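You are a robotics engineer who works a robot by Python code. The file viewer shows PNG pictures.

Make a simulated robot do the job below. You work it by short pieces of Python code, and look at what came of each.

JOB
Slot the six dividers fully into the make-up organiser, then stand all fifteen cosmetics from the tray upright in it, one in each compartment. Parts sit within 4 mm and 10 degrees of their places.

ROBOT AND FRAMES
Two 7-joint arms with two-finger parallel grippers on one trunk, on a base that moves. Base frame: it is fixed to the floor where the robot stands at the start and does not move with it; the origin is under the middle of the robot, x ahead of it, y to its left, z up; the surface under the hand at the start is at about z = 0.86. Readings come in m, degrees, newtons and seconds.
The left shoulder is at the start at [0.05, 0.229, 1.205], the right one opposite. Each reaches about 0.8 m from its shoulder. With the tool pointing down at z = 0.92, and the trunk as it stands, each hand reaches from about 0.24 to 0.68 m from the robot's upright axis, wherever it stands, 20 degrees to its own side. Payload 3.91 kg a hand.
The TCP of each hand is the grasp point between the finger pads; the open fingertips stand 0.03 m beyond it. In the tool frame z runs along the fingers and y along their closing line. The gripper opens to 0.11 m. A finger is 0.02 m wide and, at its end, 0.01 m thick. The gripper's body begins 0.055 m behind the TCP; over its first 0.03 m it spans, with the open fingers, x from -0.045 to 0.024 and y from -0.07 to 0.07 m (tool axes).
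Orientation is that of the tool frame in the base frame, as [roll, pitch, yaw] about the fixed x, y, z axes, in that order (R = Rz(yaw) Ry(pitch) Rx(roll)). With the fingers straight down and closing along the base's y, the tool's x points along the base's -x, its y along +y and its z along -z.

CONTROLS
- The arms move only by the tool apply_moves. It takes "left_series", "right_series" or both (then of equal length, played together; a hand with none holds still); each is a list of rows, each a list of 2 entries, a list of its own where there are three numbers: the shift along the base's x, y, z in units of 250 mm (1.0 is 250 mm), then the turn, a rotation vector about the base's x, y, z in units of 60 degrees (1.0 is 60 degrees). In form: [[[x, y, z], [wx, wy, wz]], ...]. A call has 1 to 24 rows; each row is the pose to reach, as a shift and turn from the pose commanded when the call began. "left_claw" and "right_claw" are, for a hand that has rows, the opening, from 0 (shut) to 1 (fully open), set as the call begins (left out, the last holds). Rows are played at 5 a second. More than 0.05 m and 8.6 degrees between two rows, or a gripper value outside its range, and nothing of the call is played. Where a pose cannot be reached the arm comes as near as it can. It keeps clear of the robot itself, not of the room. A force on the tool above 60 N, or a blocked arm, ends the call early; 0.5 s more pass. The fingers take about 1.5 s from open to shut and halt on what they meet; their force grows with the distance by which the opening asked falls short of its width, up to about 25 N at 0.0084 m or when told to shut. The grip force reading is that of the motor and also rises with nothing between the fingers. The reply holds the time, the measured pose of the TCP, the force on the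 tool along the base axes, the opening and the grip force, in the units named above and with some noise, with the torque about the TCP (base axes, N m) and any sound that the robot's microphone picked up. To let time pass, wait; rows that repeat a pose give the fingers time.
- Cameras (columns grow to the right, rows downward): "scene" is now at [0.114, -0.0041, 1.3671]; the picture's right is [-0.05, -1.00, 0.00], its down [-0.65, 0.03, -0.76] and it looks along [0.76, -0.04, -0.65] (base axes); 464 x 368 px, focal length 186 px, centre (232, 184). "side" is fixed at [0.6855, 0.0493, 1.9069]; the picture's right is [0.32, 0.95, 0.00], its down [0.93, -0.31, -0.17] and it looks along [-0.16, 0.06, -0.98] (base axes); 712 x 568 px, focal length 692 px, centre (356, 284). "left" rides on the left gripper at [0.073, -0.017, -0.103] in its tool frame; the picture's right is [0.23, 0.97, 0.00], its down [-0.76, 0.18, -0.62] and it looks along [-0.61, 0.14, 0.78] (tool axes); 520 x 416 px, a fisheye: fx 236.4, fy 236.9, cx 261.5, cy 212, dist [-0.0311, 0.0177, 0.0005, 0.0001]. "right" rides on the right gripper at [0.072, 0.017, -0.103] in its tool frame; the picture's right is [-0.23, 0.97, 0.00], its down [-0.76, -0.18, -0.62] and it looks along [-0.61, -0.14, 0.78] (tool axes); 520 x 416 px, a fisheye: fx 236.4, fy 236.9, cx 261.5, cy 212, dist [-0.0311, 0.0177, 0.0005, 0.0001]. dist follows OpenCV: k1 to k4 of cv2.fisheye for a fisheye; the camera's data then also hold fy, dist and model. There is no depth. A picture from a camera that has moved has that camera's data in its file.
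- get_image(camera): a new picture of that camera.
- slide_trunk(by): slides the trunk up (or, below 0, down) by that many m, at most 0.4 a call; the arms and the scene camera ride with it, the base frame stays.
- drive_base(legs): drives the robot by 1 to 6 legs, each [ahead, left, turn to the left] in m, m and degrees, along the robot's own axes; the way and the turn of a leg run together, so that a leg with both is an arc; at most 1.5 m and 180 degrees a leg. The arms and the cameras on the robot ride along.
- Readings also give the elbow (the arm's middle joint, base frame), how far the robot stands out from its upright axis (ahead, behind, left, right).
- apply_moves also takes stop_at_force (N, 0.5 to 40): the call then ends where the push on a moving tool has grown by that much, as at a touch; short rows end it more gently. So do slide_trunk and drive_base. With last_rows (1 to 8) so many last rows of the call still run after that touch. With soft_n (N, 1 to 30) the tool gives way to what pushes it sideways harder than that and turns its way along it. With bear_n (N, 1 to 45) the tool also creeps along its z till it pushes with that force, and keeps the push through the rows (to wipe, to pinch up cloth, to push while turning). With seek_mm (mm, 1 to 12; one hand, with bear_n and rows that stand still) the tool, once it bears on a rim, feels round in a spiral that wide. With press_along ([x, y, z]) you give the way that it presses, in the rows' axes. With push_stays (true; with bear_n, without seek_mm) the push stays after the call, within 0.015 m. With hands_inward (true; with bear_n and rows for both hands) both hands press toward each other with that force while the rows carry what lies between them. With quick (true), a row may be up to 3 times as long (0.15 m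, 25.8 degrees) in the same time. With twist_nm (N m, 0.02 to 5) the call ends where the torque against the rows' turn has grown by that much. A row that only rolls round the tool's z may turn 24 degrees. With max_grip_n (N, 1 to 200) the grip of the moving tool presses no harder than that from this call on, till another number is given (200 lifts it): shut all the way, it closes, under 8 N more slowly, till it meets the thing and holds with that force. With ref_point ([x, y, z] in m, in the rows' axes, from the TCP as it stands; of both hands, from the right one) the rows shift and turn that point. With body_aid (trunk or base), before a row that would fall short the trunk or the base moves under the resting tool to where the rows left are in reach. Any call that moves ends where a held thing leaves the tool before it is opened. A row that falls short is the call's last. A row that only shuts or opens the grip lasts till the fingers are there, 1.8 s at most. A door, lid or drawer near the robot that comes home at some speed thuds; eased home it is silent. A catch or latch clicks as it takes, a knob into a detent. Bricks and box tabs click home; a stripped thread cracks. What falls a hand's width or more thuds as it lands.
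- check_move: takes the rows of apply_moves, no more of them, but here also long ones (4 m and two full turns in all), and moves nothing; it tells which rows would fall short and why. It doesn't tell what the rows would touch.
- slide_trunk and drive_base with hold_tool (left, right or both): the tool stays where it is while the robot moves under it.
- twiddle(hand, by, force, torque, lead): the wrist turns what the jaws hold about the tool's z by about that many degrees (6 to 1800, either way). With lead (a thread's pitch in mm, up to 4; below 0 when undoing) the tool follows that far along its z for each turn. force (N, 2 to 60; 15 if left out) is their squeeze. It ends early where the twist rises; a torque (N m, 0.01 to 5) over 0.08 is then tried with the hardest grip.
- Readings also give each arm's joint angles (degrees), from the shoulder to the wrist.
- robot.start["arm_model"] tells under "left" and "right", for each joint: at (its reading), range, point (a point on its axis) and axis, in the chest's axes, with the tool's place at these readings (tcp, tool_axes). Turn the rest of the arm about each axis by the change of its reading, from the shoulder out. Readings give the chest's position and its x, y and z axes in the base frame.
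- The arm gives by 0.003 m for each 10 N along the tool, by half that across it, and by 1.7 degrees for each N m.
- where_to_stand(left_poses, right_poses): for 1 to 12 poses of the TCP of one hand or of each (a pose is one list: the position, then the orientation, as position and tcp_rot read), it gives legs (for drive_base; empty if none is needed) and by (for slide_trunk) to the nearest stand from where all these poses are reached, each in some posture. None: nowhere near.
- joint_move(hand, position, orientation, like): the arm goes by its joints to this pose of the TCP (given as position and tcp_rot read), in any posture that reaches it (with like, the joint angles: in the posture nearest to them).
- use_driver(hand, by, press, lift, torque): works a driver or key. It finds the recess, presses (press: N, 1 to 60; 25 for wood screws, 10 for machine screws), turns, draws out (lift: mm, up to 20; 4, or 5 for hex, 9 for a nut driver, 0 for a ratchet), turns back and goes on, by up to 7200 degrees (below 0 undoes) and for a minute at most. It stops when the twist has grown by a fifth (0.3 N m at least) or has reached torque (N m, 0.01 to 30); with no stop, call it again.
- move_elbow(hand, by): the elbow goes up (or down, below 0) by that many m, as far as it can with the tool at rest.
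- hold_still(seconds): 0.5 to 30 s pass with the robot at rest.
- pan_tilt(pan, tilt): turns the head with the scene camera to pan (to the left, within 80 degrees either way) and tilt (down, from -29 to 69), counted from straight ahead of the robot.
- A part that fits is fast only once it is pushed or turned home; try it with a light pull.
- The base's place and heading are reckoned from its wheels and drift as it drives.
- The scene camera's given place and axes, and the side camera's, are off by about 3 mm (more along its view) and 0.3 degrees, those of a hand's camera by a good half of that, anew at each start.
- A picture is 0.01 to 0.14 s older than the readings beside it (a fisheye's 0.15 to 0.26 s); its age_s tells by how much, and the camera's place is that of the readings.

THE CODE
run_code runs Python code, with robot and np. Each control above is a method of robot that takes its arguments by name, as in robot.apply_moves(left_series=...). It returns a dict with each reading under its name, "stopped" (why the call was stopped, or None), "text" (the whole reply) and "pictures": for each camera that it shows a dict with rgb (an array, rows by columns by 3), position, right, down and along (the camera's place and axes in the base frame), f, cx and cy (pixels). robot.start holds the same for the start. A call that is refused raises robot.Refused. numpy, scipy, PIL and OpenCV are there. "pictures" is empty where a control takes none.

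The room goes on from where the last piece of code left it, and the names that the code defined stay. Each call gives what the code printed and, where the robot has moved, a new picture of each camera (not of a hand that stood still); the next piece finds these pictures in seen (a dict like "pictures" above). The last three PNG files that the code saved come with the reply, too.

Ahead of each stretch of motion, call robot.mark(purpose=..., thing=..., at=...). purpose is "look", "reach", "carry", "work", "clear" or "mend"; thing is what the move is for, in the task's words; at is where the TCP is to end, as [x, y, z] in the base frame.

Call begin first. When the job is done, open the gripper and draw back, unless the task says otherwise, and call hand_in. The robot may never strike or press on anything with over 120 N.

Request:
begin()

```text
The code runs in /workdir/runs/start0.
time: 0.0
left_position: [0.4264, 0.2288, 1.1771]
left_tcp_rot: [179.9, 0.0, -180.0]
left_wrist_force: [-0.2, -0.6, -0.2]
left_ft_torque: [0.01, -0.03, -0.01]
left_opening: 0.11
left_gripper_force: 0.0
left_joint angles: [-35.4, 138.3, 47.6, 103.3, -53.2, 82.5, -135.9]
left_elbow: [0.2022, 0.4229, 1.3941]
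right_position: [0.534, -0.1955, 1.1365]
right_tcp_rot: [180.0, -0.1, -179.9]
right_wrist_force: [-0.3, -0.2, 2.0]
right_ft_torque: [0.01, -0.01, 0.03]
right_opening: 0.1101
right_gripper_force: 0.1
right_joint angles: [88.7, 31.7, -64.8, 78.1, -96.5, 113.7, -135.2]
right_elbow: [0.3237, -0.3768, 1.2066]
trunk travel left (down, up): [-0.425, 0.078]
robot x, y, heading: [-0.002, 0.0033, -0.0]
stands out: [0.581, 0.295, 0.499, 0.45]
chest position: [-0.0008, -0.0007, 1.2046]
chest axes: [[1.0, 0.0, 0.0], [0.0, 1.0, 0.0], [0.0, 0.0, 1.0]]
head pan, tilt: [-2.8, 40.3]
at 0 s; pictures: scene, right, left, side
```

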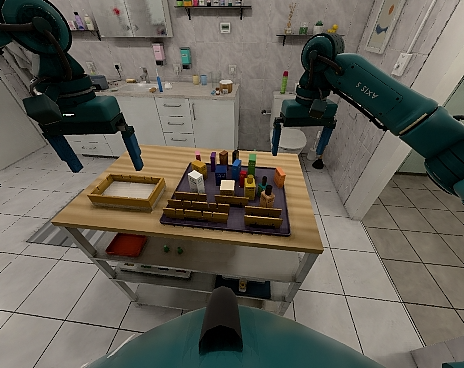

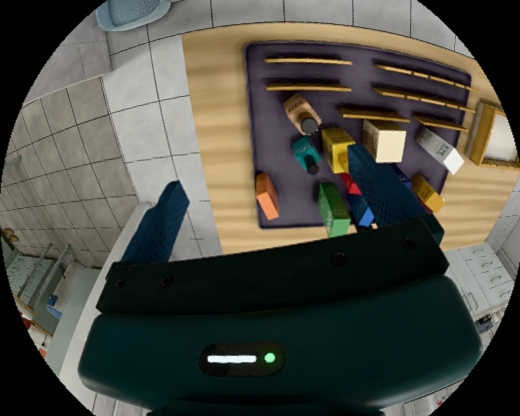

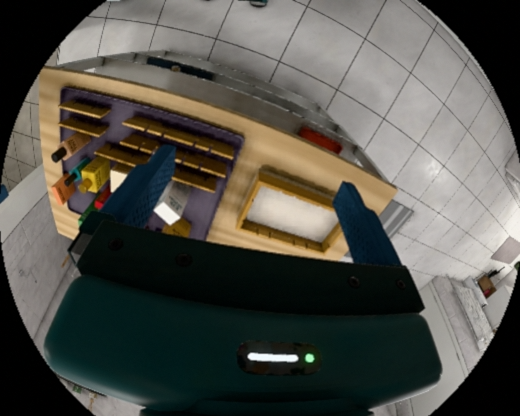

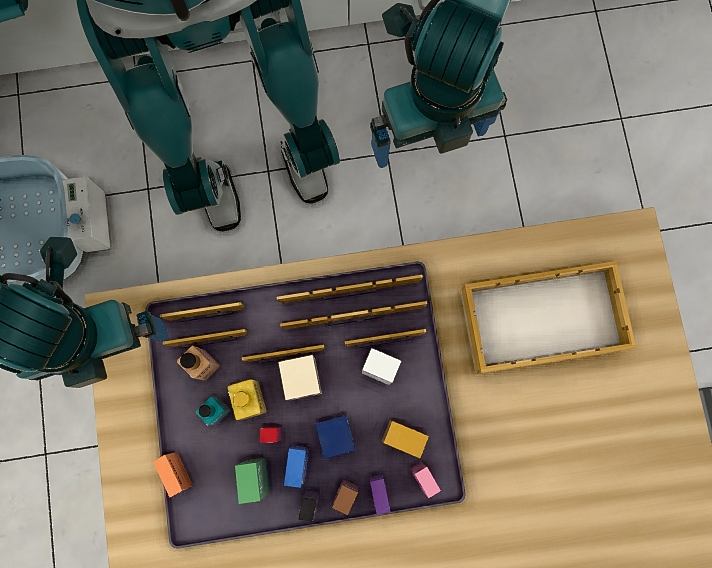

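```python
from PIL import Image
import cv2, json
S=robot.start
print(S.keys())
for k,v in S['pictures'].items():
    print(k,{a:(b if a!='rgb' else b.shape) for a,b in v.items()})
def crop(img,x0,y0,x1,y1,s,name):
    im=Image.fromarray(img[y0:y1,x0:x1]).resize(((x1-x0)*s,(y1-y0)*s),Image.BICUBIC); im.save(name)
side=S['pictures']['side']['rgb']
crop(side,440,240,660,400,6,'a.png')
crop(side,130,245,480,560,4,'b.png')
crop(S['pictures']['scene']['rgb'],60,130,320,260,6,'c.png')
print(S['arm_model'])
```

```text
dict_keys(['stopped', 'text', 'time', 'left_position', 'left_tcp_rot', 'left_wrist_force', 'left_ft_torque', 'left_opening', 'left_gripper_force', 'left_joint angles', 'left_elbow', 'right_position', 'right_tcp_rot', 'right_wrist_force', 'right_ft_torque', 'right_opening', 'right_gripper_force', 'right_joint angles', 'right_elbow', 'trunk travel left (down, up)', 'robot x, y, heading', 'stands out', 'chest position', 'chest axes', 'head pan, tilt', 'pictures', 'arm_model'])
scene {'position': array([ 0.114 , -0.0041,  1.3671]), 'right': array([-0.0486, -0.9988,  0.    ]), 'down': array([-0.6465,  0.0315, -0.7622]), 'along': array([ 0.7613, -0.0371, -0.6473]), 'f': 186.3, 'cx': 232.0, 'cy': 184.0, 'age_s': 0.032, 'rgb': (368, 464, 3)}
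right {'position': array([ 0.4593, -0.1787,  1.2389]), 'right': array([ 0.2274,  0.9738, -0.001 ]), 'down': array([ 0.7617, -0.1772,  0.6231]), 'along': array([ 0.6066, -0.1425, -0.7821]), 'f': 236.4, 'cx': 261.5, 'cy': 212.0, 'fy': 236.9, 'dist': array([-0.0311,  0.0177,  0.0005,  0.0001]), 'model': 'fisheye', 'age_s': 0.246, 'rgb': (416, 520, 3)}
left {'position': array([0.3545, 0.2117, 1.2779]), 'right': array([-2.283e-01,  9.736e-01,  2.000e-04]), 'down': array([0.7611, 0.1783, 0.6237]), 'along': array([ 0.6071,  0.1425, -0.7817]), 'f': 236.4, 'cx': 261.5, 'cy': 212.0, 'fy': 236.9, 'dist': array([-0.0311,  0.0177,  0.0005,  0.0001]), 'model': 'fisheye', 'age_s': 0.214, 'rgb': (416, 520, 3)}
side {'position': array([0.6855, 0.0493, 1.9069]), 'right': array([0.3186, 0.9479, 0.    ]), 'down': array([ 0.9336, -0.3138, -0.1727]), 'along': array([-0.1637,  0.055 , -0.985 ]), 'f': 692.0, 'cx': 356.0, 'cy': 284.0, 'age_s': 0.052, 'rgb': (568, 712, 3)}
{'left': {'at': [-35.43, 138.26, 47.59, 103.28, -53.22, 82.49, -135.93], 'range': [[-66.0, 170.0], [-23.0, 147.0], [-147.0, 147.0], [2.0, 144.0], [-164.0, 164.0], [-115.0, 115.0], [-172.0, 172.0]], 'point': [[0.05, 0.1646, 0.0], [0.05, 0.229, 0.0], [0.0902, 0.2909, 0.0565], [0.2008, 0.4244, 0.1887], [0.2815, 0.3686, 0.188], [0.4269, 0.2281, 0.1615], [0.4269, 0.2281, 0.1065]], 'axis': [[0.0, -1.0, 0.0], [0.8148, 0.0, -0.5797], [-0.4326, -0.6657, -0.608], [0.3414, 0.5032, -0.7939], [-0.7128, 0.6891, 0.1303], [0.6951, 0.7189, 0.0004], [-0.0006, 0.0, 1.0]], 'slides': [False, False, False, False, False, False, False], 'tcp': [0.427, 0.2281, -0.0285], 'tool_axes': [[-1.0, -0.0007, -0.0006], [-0.0007, 1.0, 0.0], [0.0006, 0.0, -1.0]]}, 'right': {'at': [88.7, 31.69, -64.79, 78.13, -96.54, 113.71, -135.17], 'range': [[-66.0, 170.0], [-23.0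, 147.0], [-147.0, 147.0], [2.0, 144.0], [-164.0, 164.0], [-115.0, 115.0], [-172.0, 172.0]], 'point': [[0.05, -0.1646, 0.0], [0.05, -0.229, 0.0], [0.1291, -0.2779, -0.0018], [0.3234, -0.3764, 0.0023], [0.4004, -0.3279, 0.0388], [0.5329, -0.1963, 0.1209], [0.5329, -0.1963, 0.0659]], 'axis': [[0.0, -1.0, 0.0], [-0.0227, 0.0, -0.9997], [0.8507, -0.5253, -0.0193], [-0.2031, -0.3624, 0.9096], [0.6494, 0.6454, 0.4022], [-0.7049, 0.7093, 0.0], [0.0001, 0.0, -1.0]], 'slides': [False, False, False, False, False, False, False], 'tcp': [0.5329, -0.1963, -0.0691], 'tool_axes': [[-1.0, 0.0002, -0.0001], [0.0002, 1.0, 0.0], [0.0001, 0.0, -1.0]]}}
at 0 s; pictures: a.png, b.png, c.png
```

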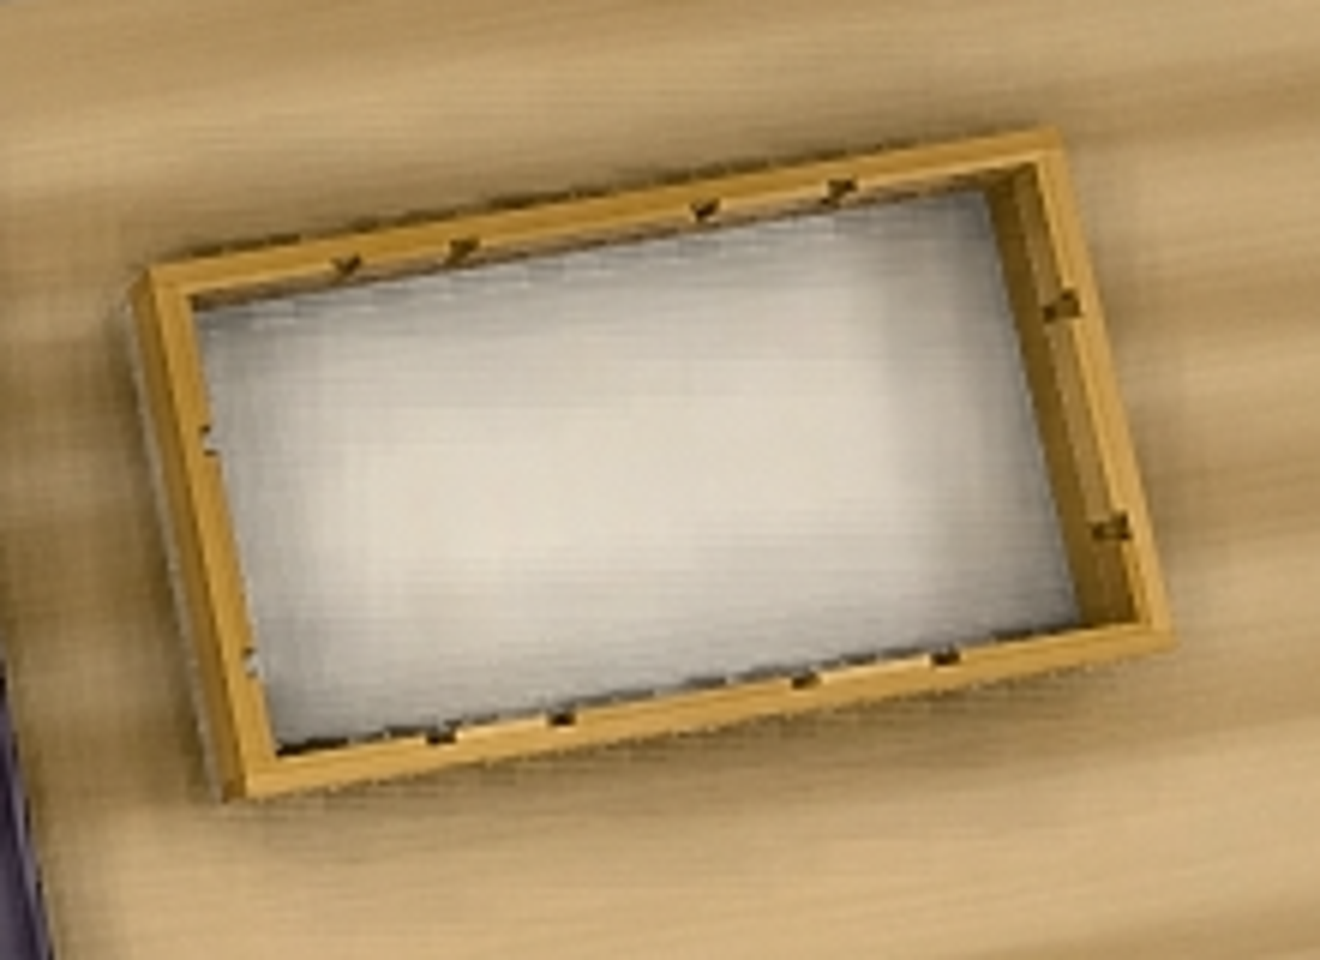

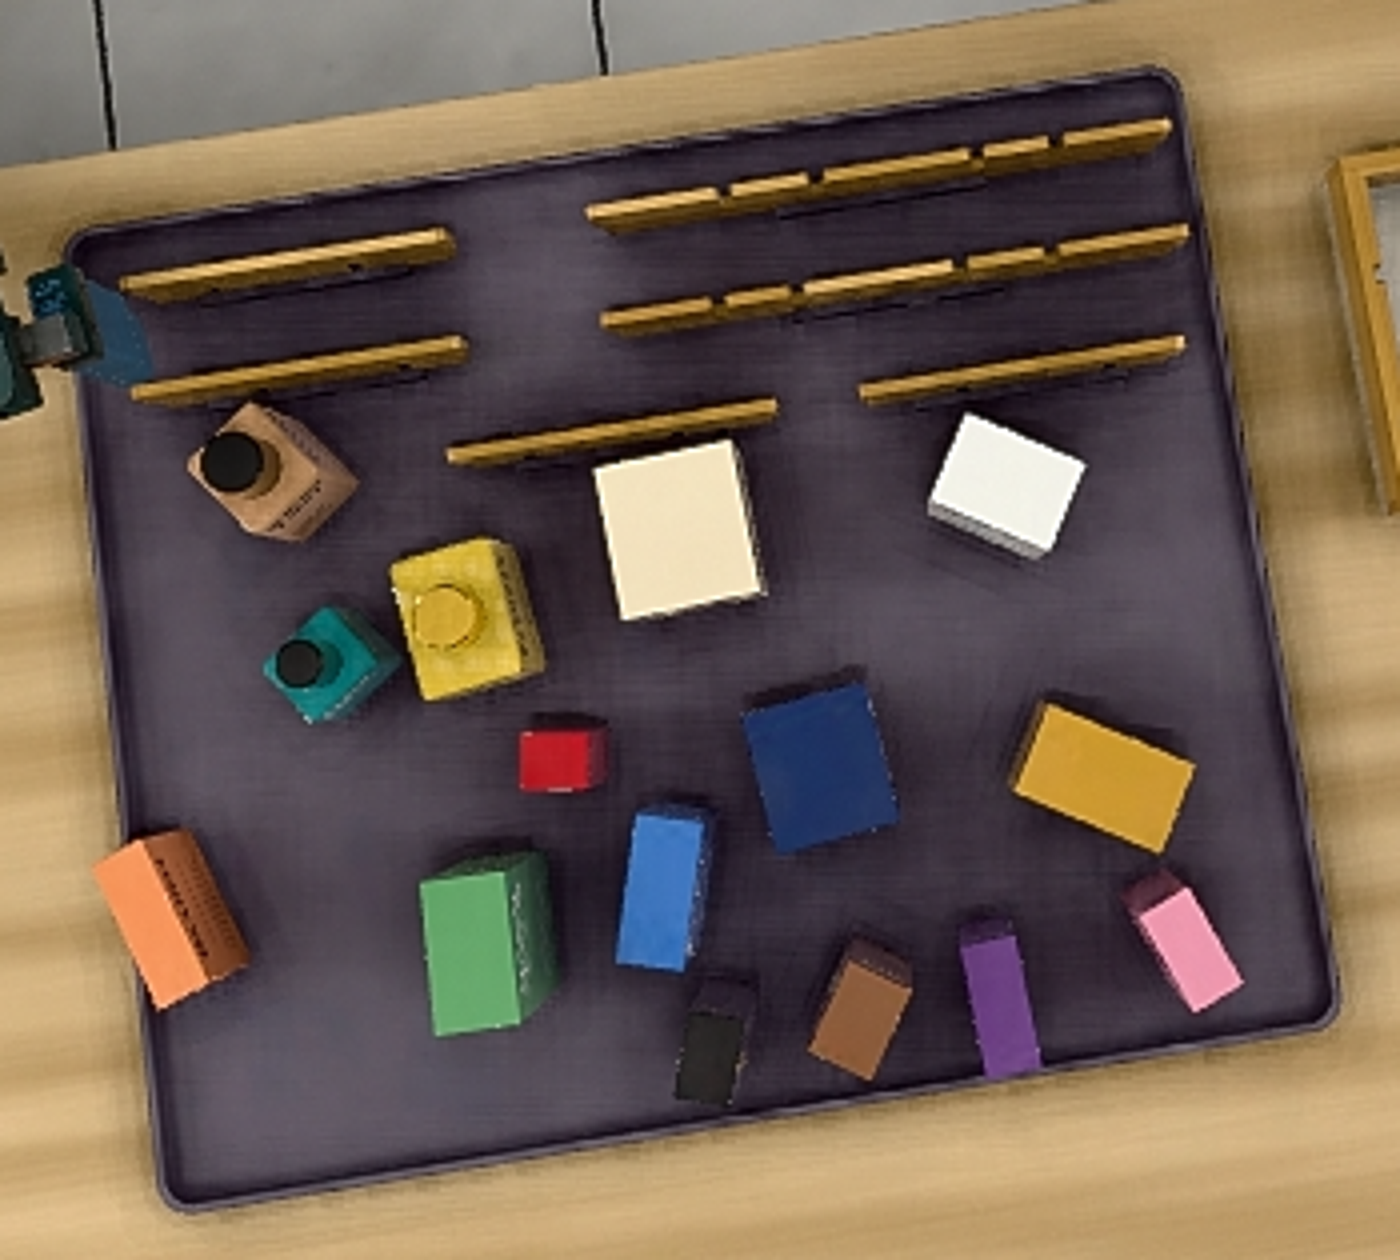

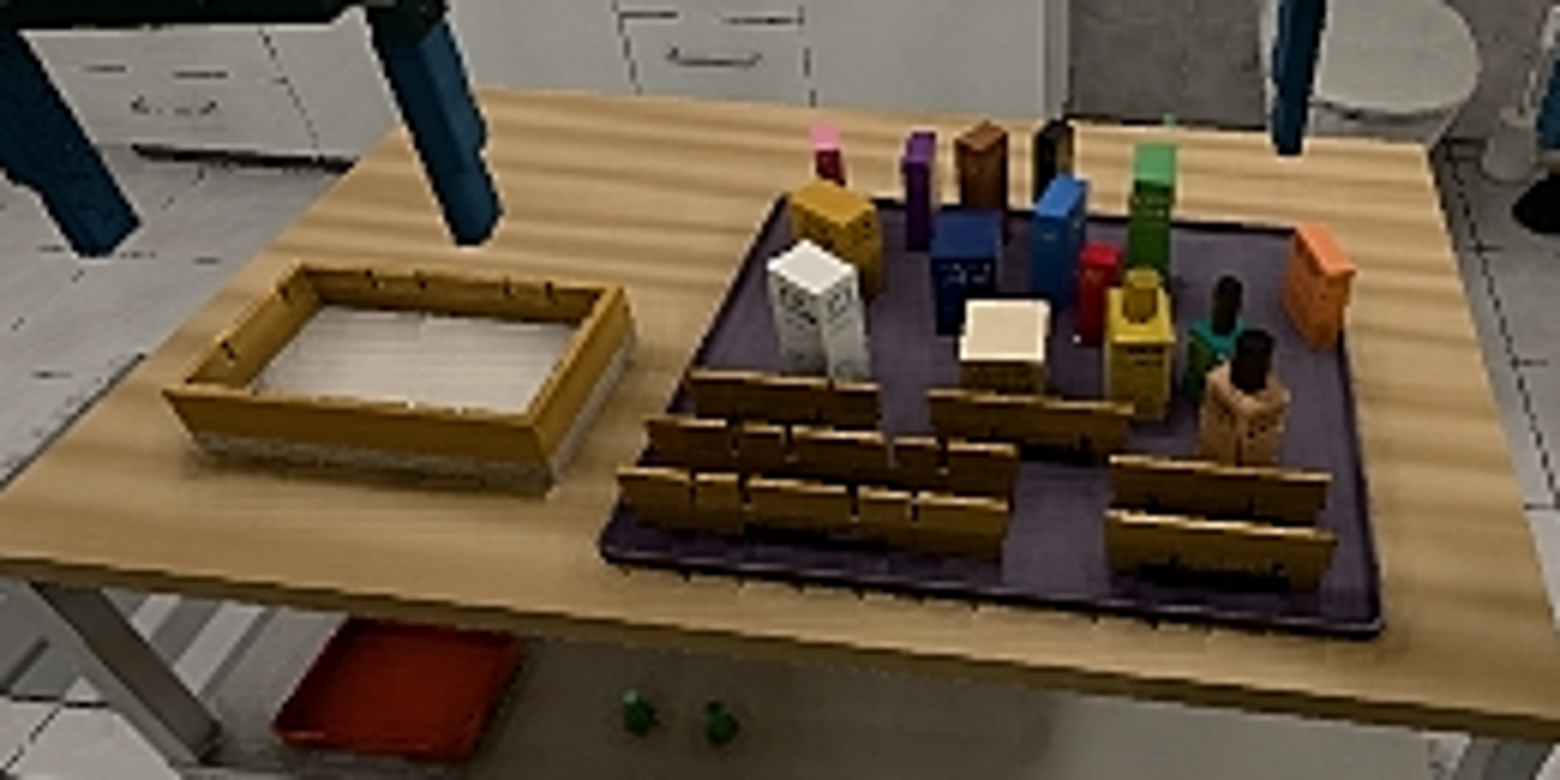

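```python
from scipy.spatial.transform import Rotation as Rot
from scipy.optimize import least_squares
r=robot.get_image(camera='side')
print(r.keys(), r['text'])
def grab(cam,n=8):
    acc=None
    for i in range(n):
        r=robot.get_image(camera=cam)
        p=r['pictures'][cam]
        acc=p['rgb'].astype(float) if acc is None else acc+p['rgb']
    p=dict(p); p['rgb']=np.clip(acc/n+.5,0,255).astype(np.uint8); p['fl']=acc/n
    return p
P0={c:grab(c,12) for c in ['side','scene','left','right']}
def proj(p,X):
    X=np.atleast_2d(np.array(X,float))-p['position']
    x=X@p['right'];y=X@p['down'];z=X@p['along']
    if p.get('model')=='fisheye':
        r=np.hypot(x,y); th=np.arctan2(r,z); k=p['dist']
        td=th*(1+k[0]*th**2+k[1]*th**4+k[2]*th**6+k[3]*th**8)
        s=td/np.maximum(r,1e-9)
        return np.c_[p['cx']+p['f']*x*s,p['cy']+p['fy']*y*s]
    return np.c_[p['cx']+p['f']*x/z,p['cy']+p['f']*y/z]
def ray(p,uv):
    u,v=uv
    if p.get('model')=='fisheye':
        a=(u-p['cx'])/p['f'];b=(v-p['cy'])/p['fy'];td=np.hypot(a,b);th=td;k=p['dist']
        for i in range(20):
            th=td/(1+k[0]*th**2+k[1]*th**4+k[2]*th**6+k[3]*th**8)
        s=np.sin(th)/max(td,1e-9)
        d=a*s*p['right']+b*s*p['down']+np.cos(th)*p['along']
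    else:
        d=(u-p['cx'])/p['f']*p['right']+(v-p['cy'])/p['f']*p['down']+p['along']
    return d/np.linalg.norm(d)
def onz(p,uv,z):
    d=ray(p,uv); return p['position']+d*(z-p['position'][2])/d[2]
def tri(obs):
    A=np.zeros((3,3));b=np.zeros(3)
    for p,uv in obs:
        d=ray(p,uv);M=np.eye(3)-np.outer(d,d);A+=M;b+=M@p['position']
    X=np.linalg.solve(A,b)
    return X,[np.round(proj(p,X)[0]-uv,1) for p,uv in obs]
def zoom(p,x0,y0,x1,y1,s,name,pts=None,lines=None,grid=10,gain=1.0):
    img=p['rgb'] if isinstance(p,dict) else p
    x0=max(0,int(x0));y0=max(0,int(y0));x1=min(img.shape[1],int(x1));y1=min(img.shape[0],int(y1))
    sub=img[y0:y1,x0:x1]
    if gain!=1: sub=np.clip(255*(sub/255.)**(1/gain),0,255).astype(np.uint8)
    im=cv2.resize(sub,None,fx=s,fy=s,interpolation=cv2.INTER_CUBIC).copy()
    T=lambda uv:(int(round(((uv[0]-x0+.5)*s-.5)*16)),int(round(((uv[1]-y0+.5)*s-.5)*16)))
    if grid:
        for x in range((x0//grid+1)*grid,x1,grid):
            X=int((x-x0+.5)*s);cv2.line(im,(X,0),(X,8),(255,255,0),1);cv2.putText(im,str(x),(X-12,20),0,0.4,(255,255,0),1)
        for y in range((y0//grid+1)*grid,y1,grid):
            Y=int((y-y0+.5)*s);cv2.line(im,(0,Y),(8,Y),(255,255,0),1);cv2.putText(im,str(y),(10,Y+4),0,0.4,(255,255,0),1)
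    for uv in (pts if pts is not None else []):
        cv2.circle(im,T(uv),2*16,(255,0,0),-1,cv2.LINE_AA,4)
    for L in (lines or []):
        col=(0,255,255)
        if isinstance(L,tuple): L,col=L
        for a,b in zip(L[:-1],L[1:]): cv2.line(im,T(a),T(b),col,1,cv2.LINE_AA,4)
    Image.fromarray(im).save(name)
zoom(P0['side'],450,250,650,385,8,'a.png')
zoom(P0['left'],50,70,370,270,5,'b.png',gain=1.3)
zoom(P0['right'],235,30,520,245,5,'c.png',gain=1.3)
```

```text
dict_keys(['stopped', 'text', 'taken', 'pictures']) taken
at 0 s; pictures: a.png, b.png, c.png
```

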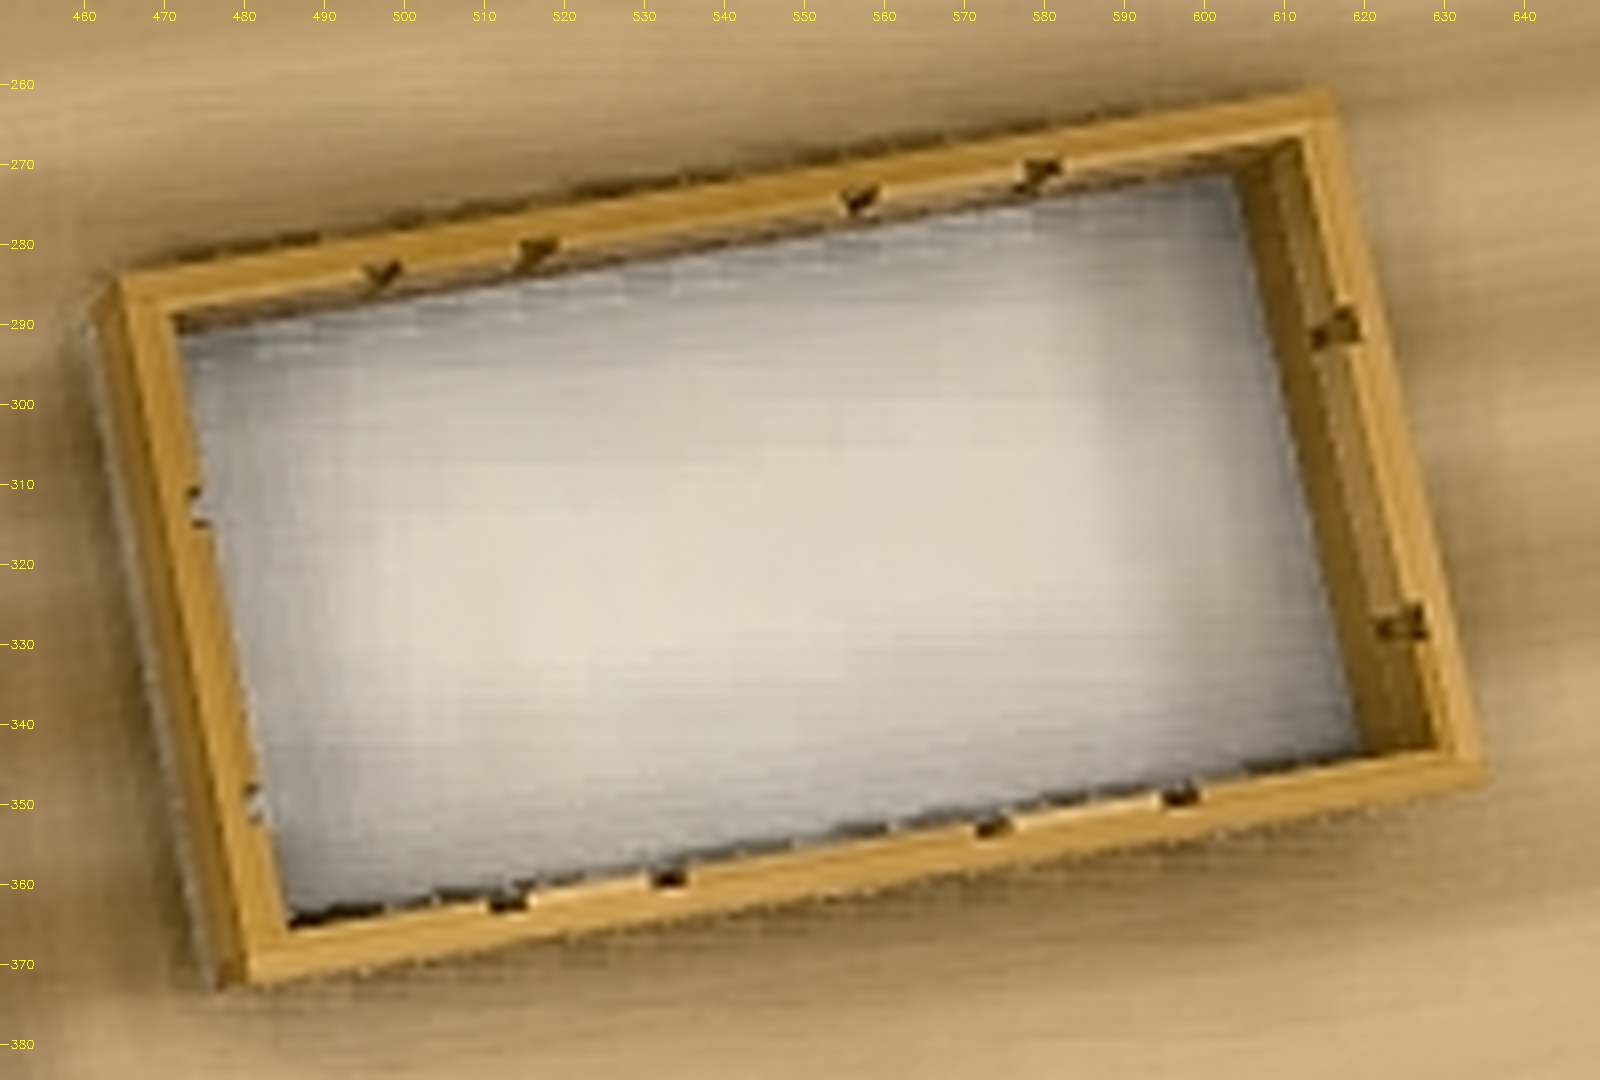

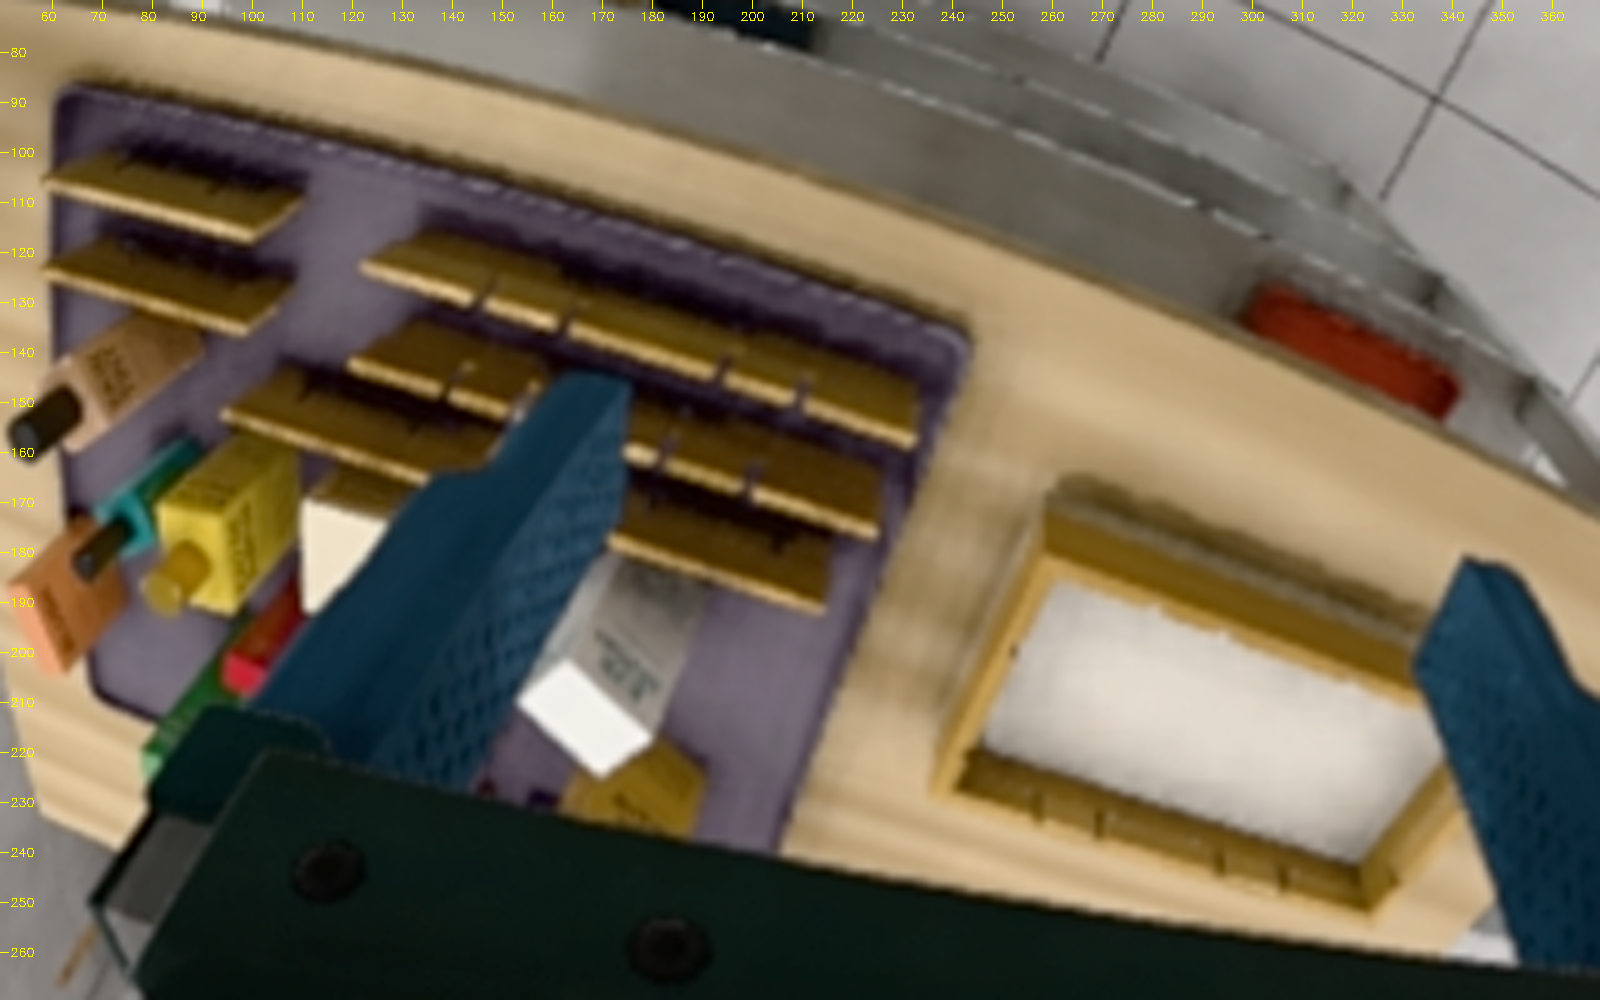

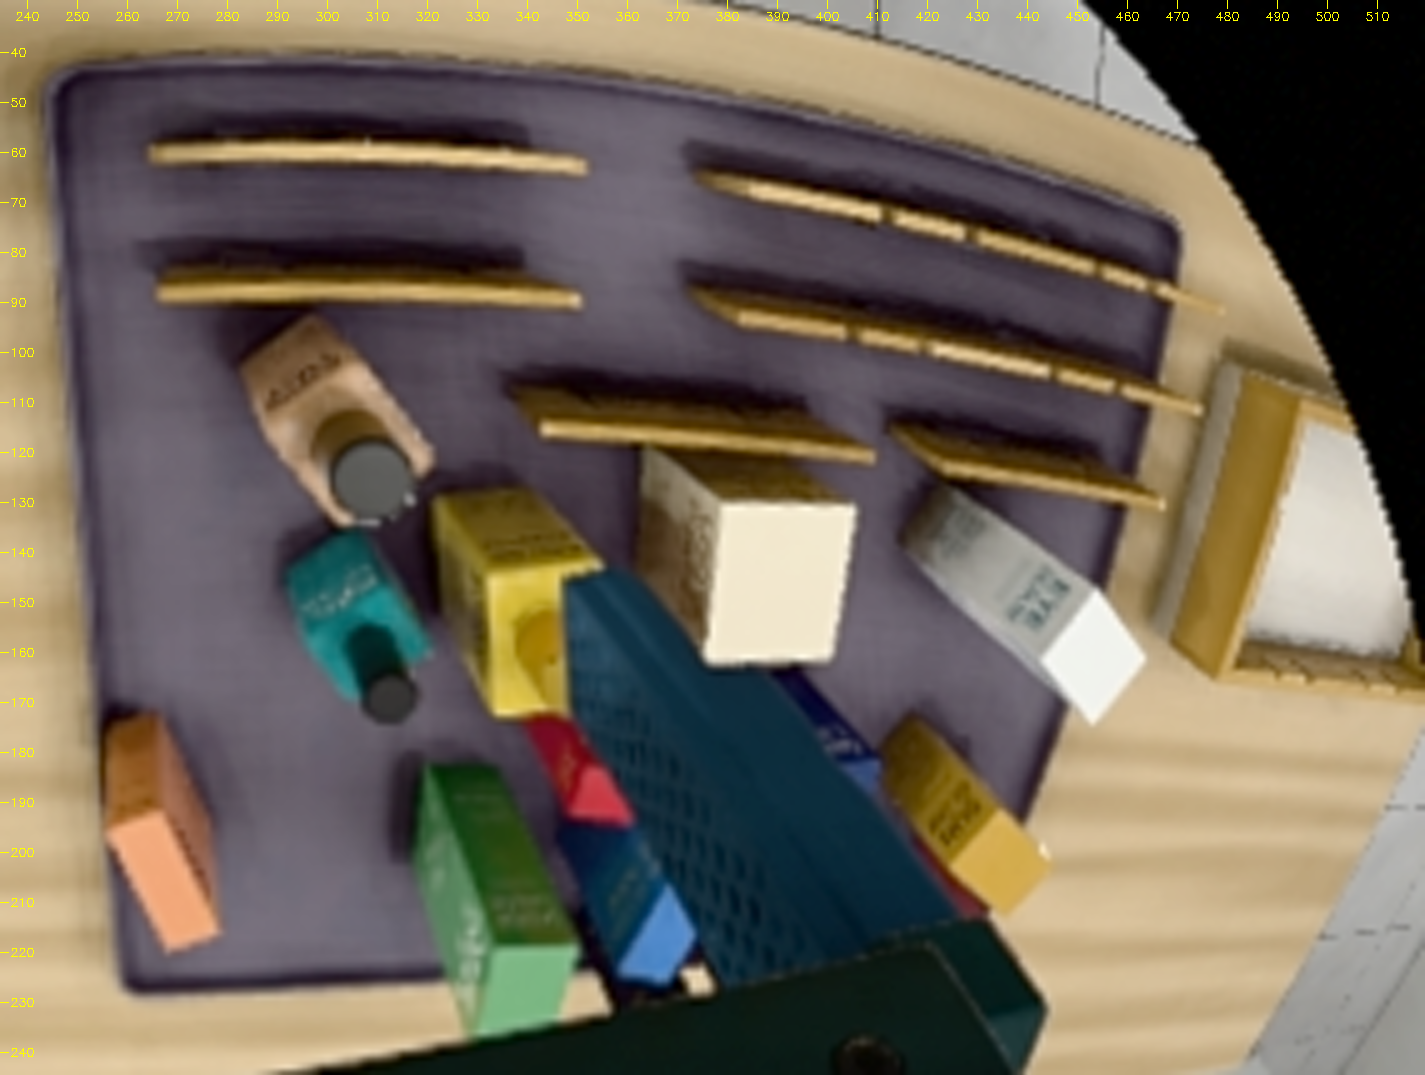

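```python
zoom(P0['scene'],80,165,180,220,14,'a.png',gain=1.3,grid=5)
zoom(P0['scene'],155,140,295,245,11,'b.png',gain=1.4,grid=5)
zoom(P0['side'],265,260,440,380,9,'c.png',gain=1.3)
```

```text
at 0 s; pictures: a.png, b.png, c.png
```

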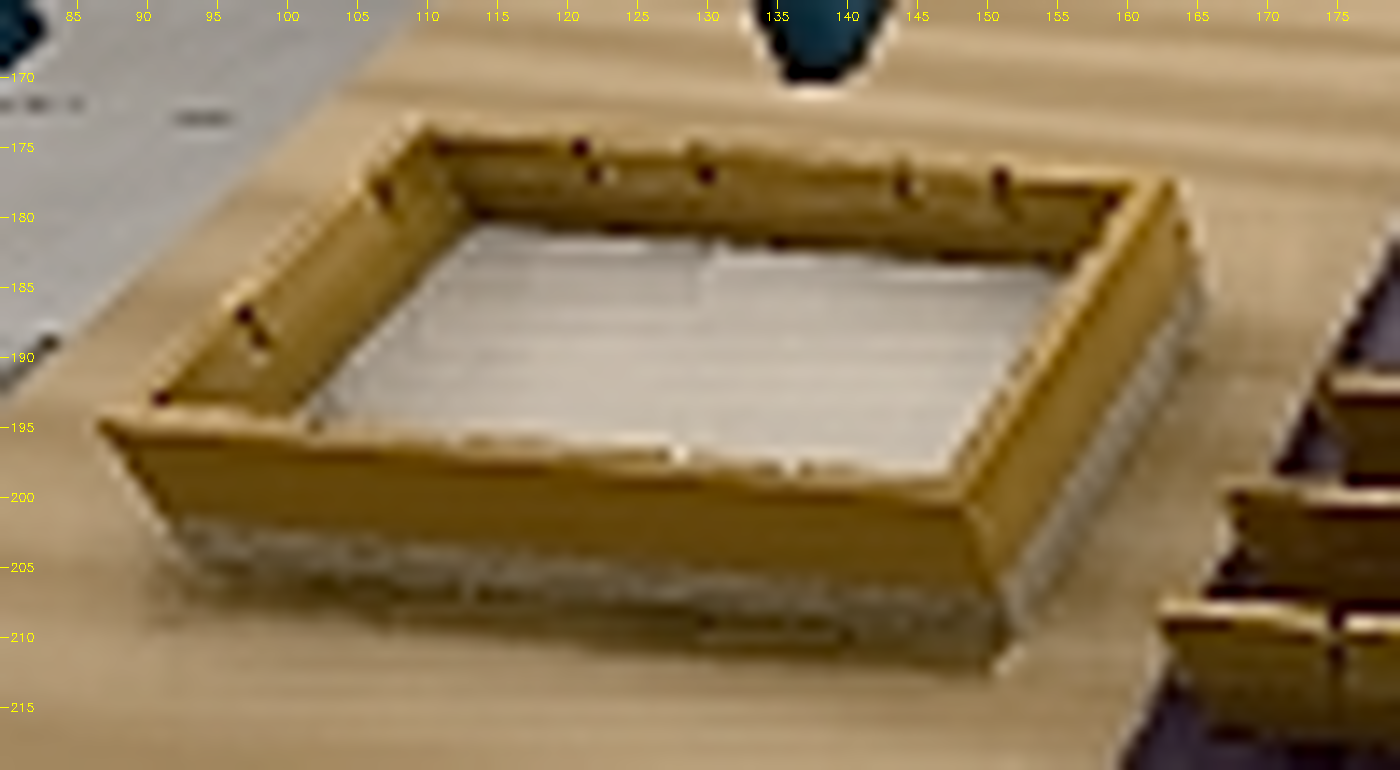

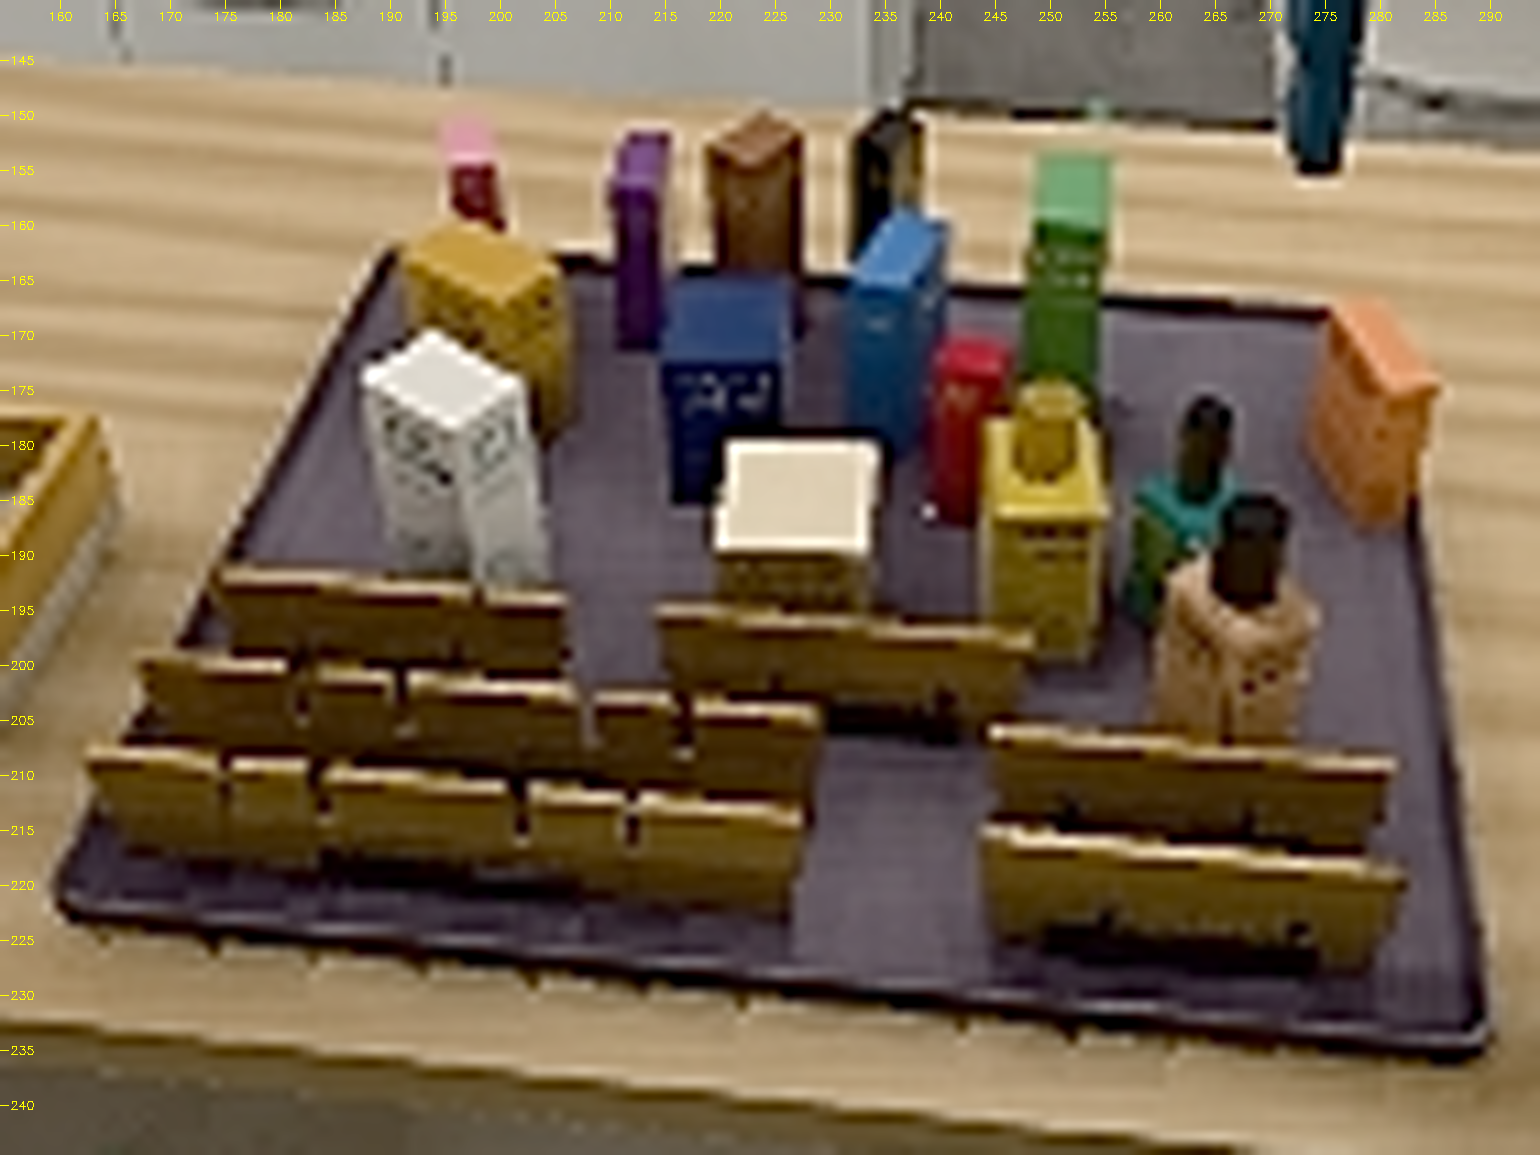

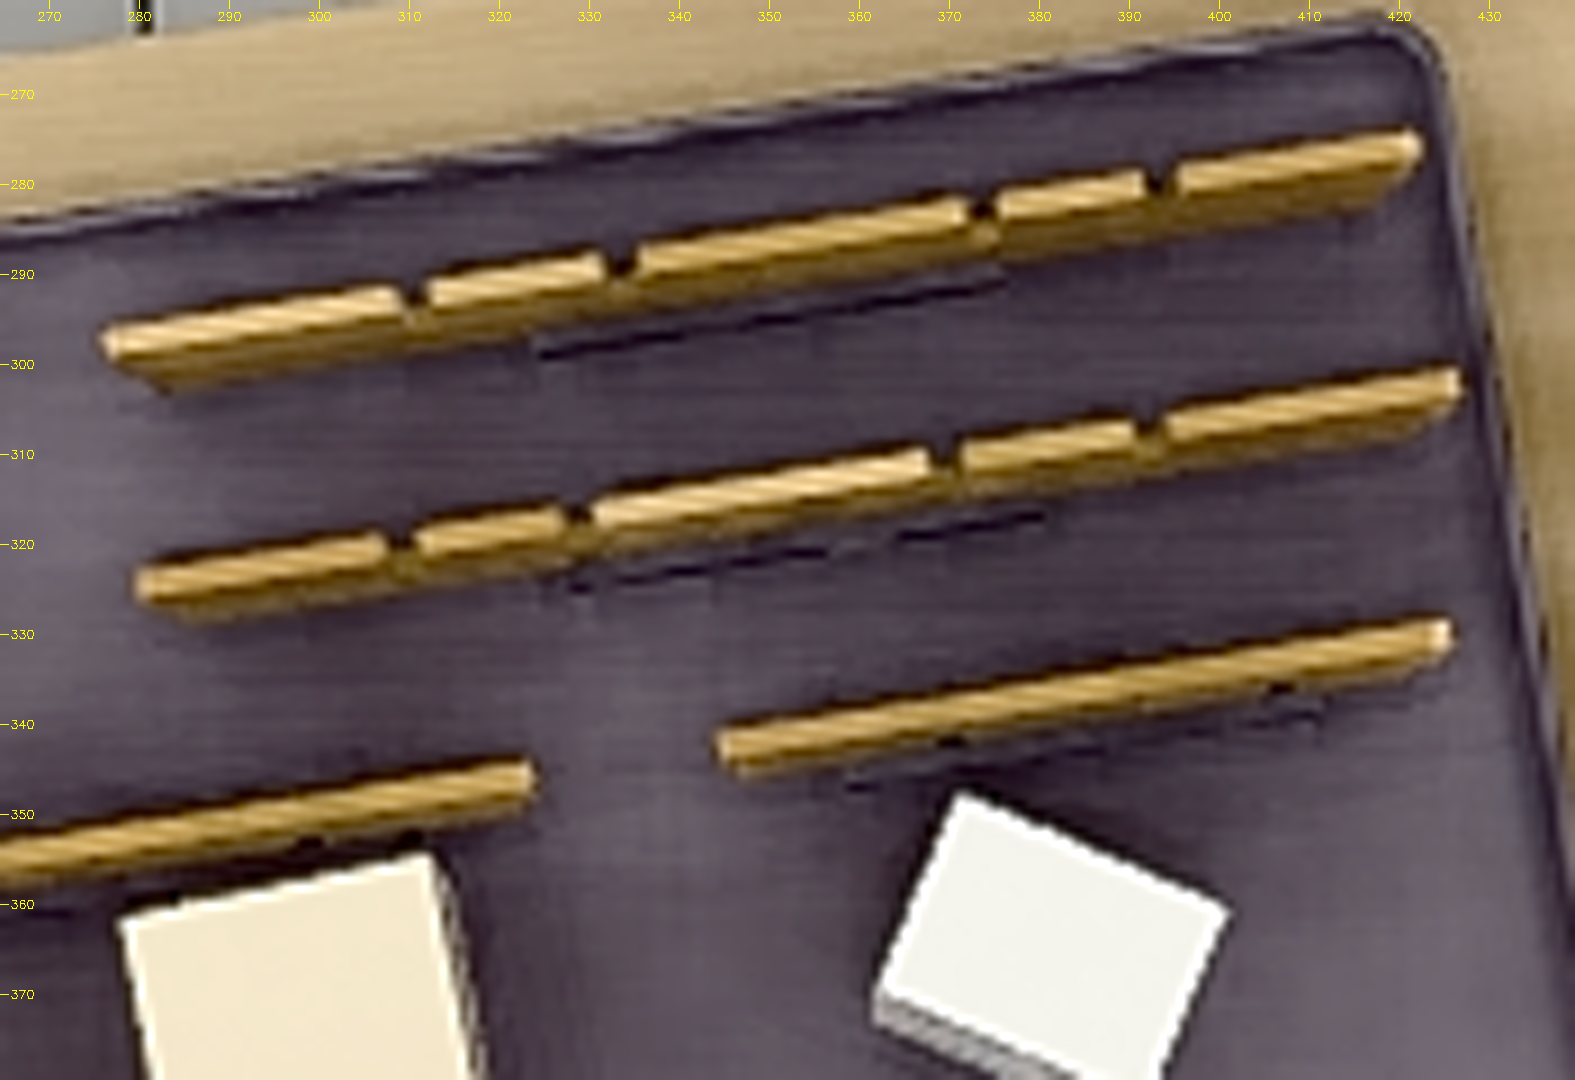

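```python
zoom(P0['side'],145,290,330,440,8,'a.png',gain=1.3)
zoom(P0['side'],145,405,330,535,8,'b.png',gain=1.4)
zoom(P0['side'],290,400,460,535,8,'c.png',gain=1.4)
```

```text
at 0 s; pictures: a.png, b.png, c.png
```

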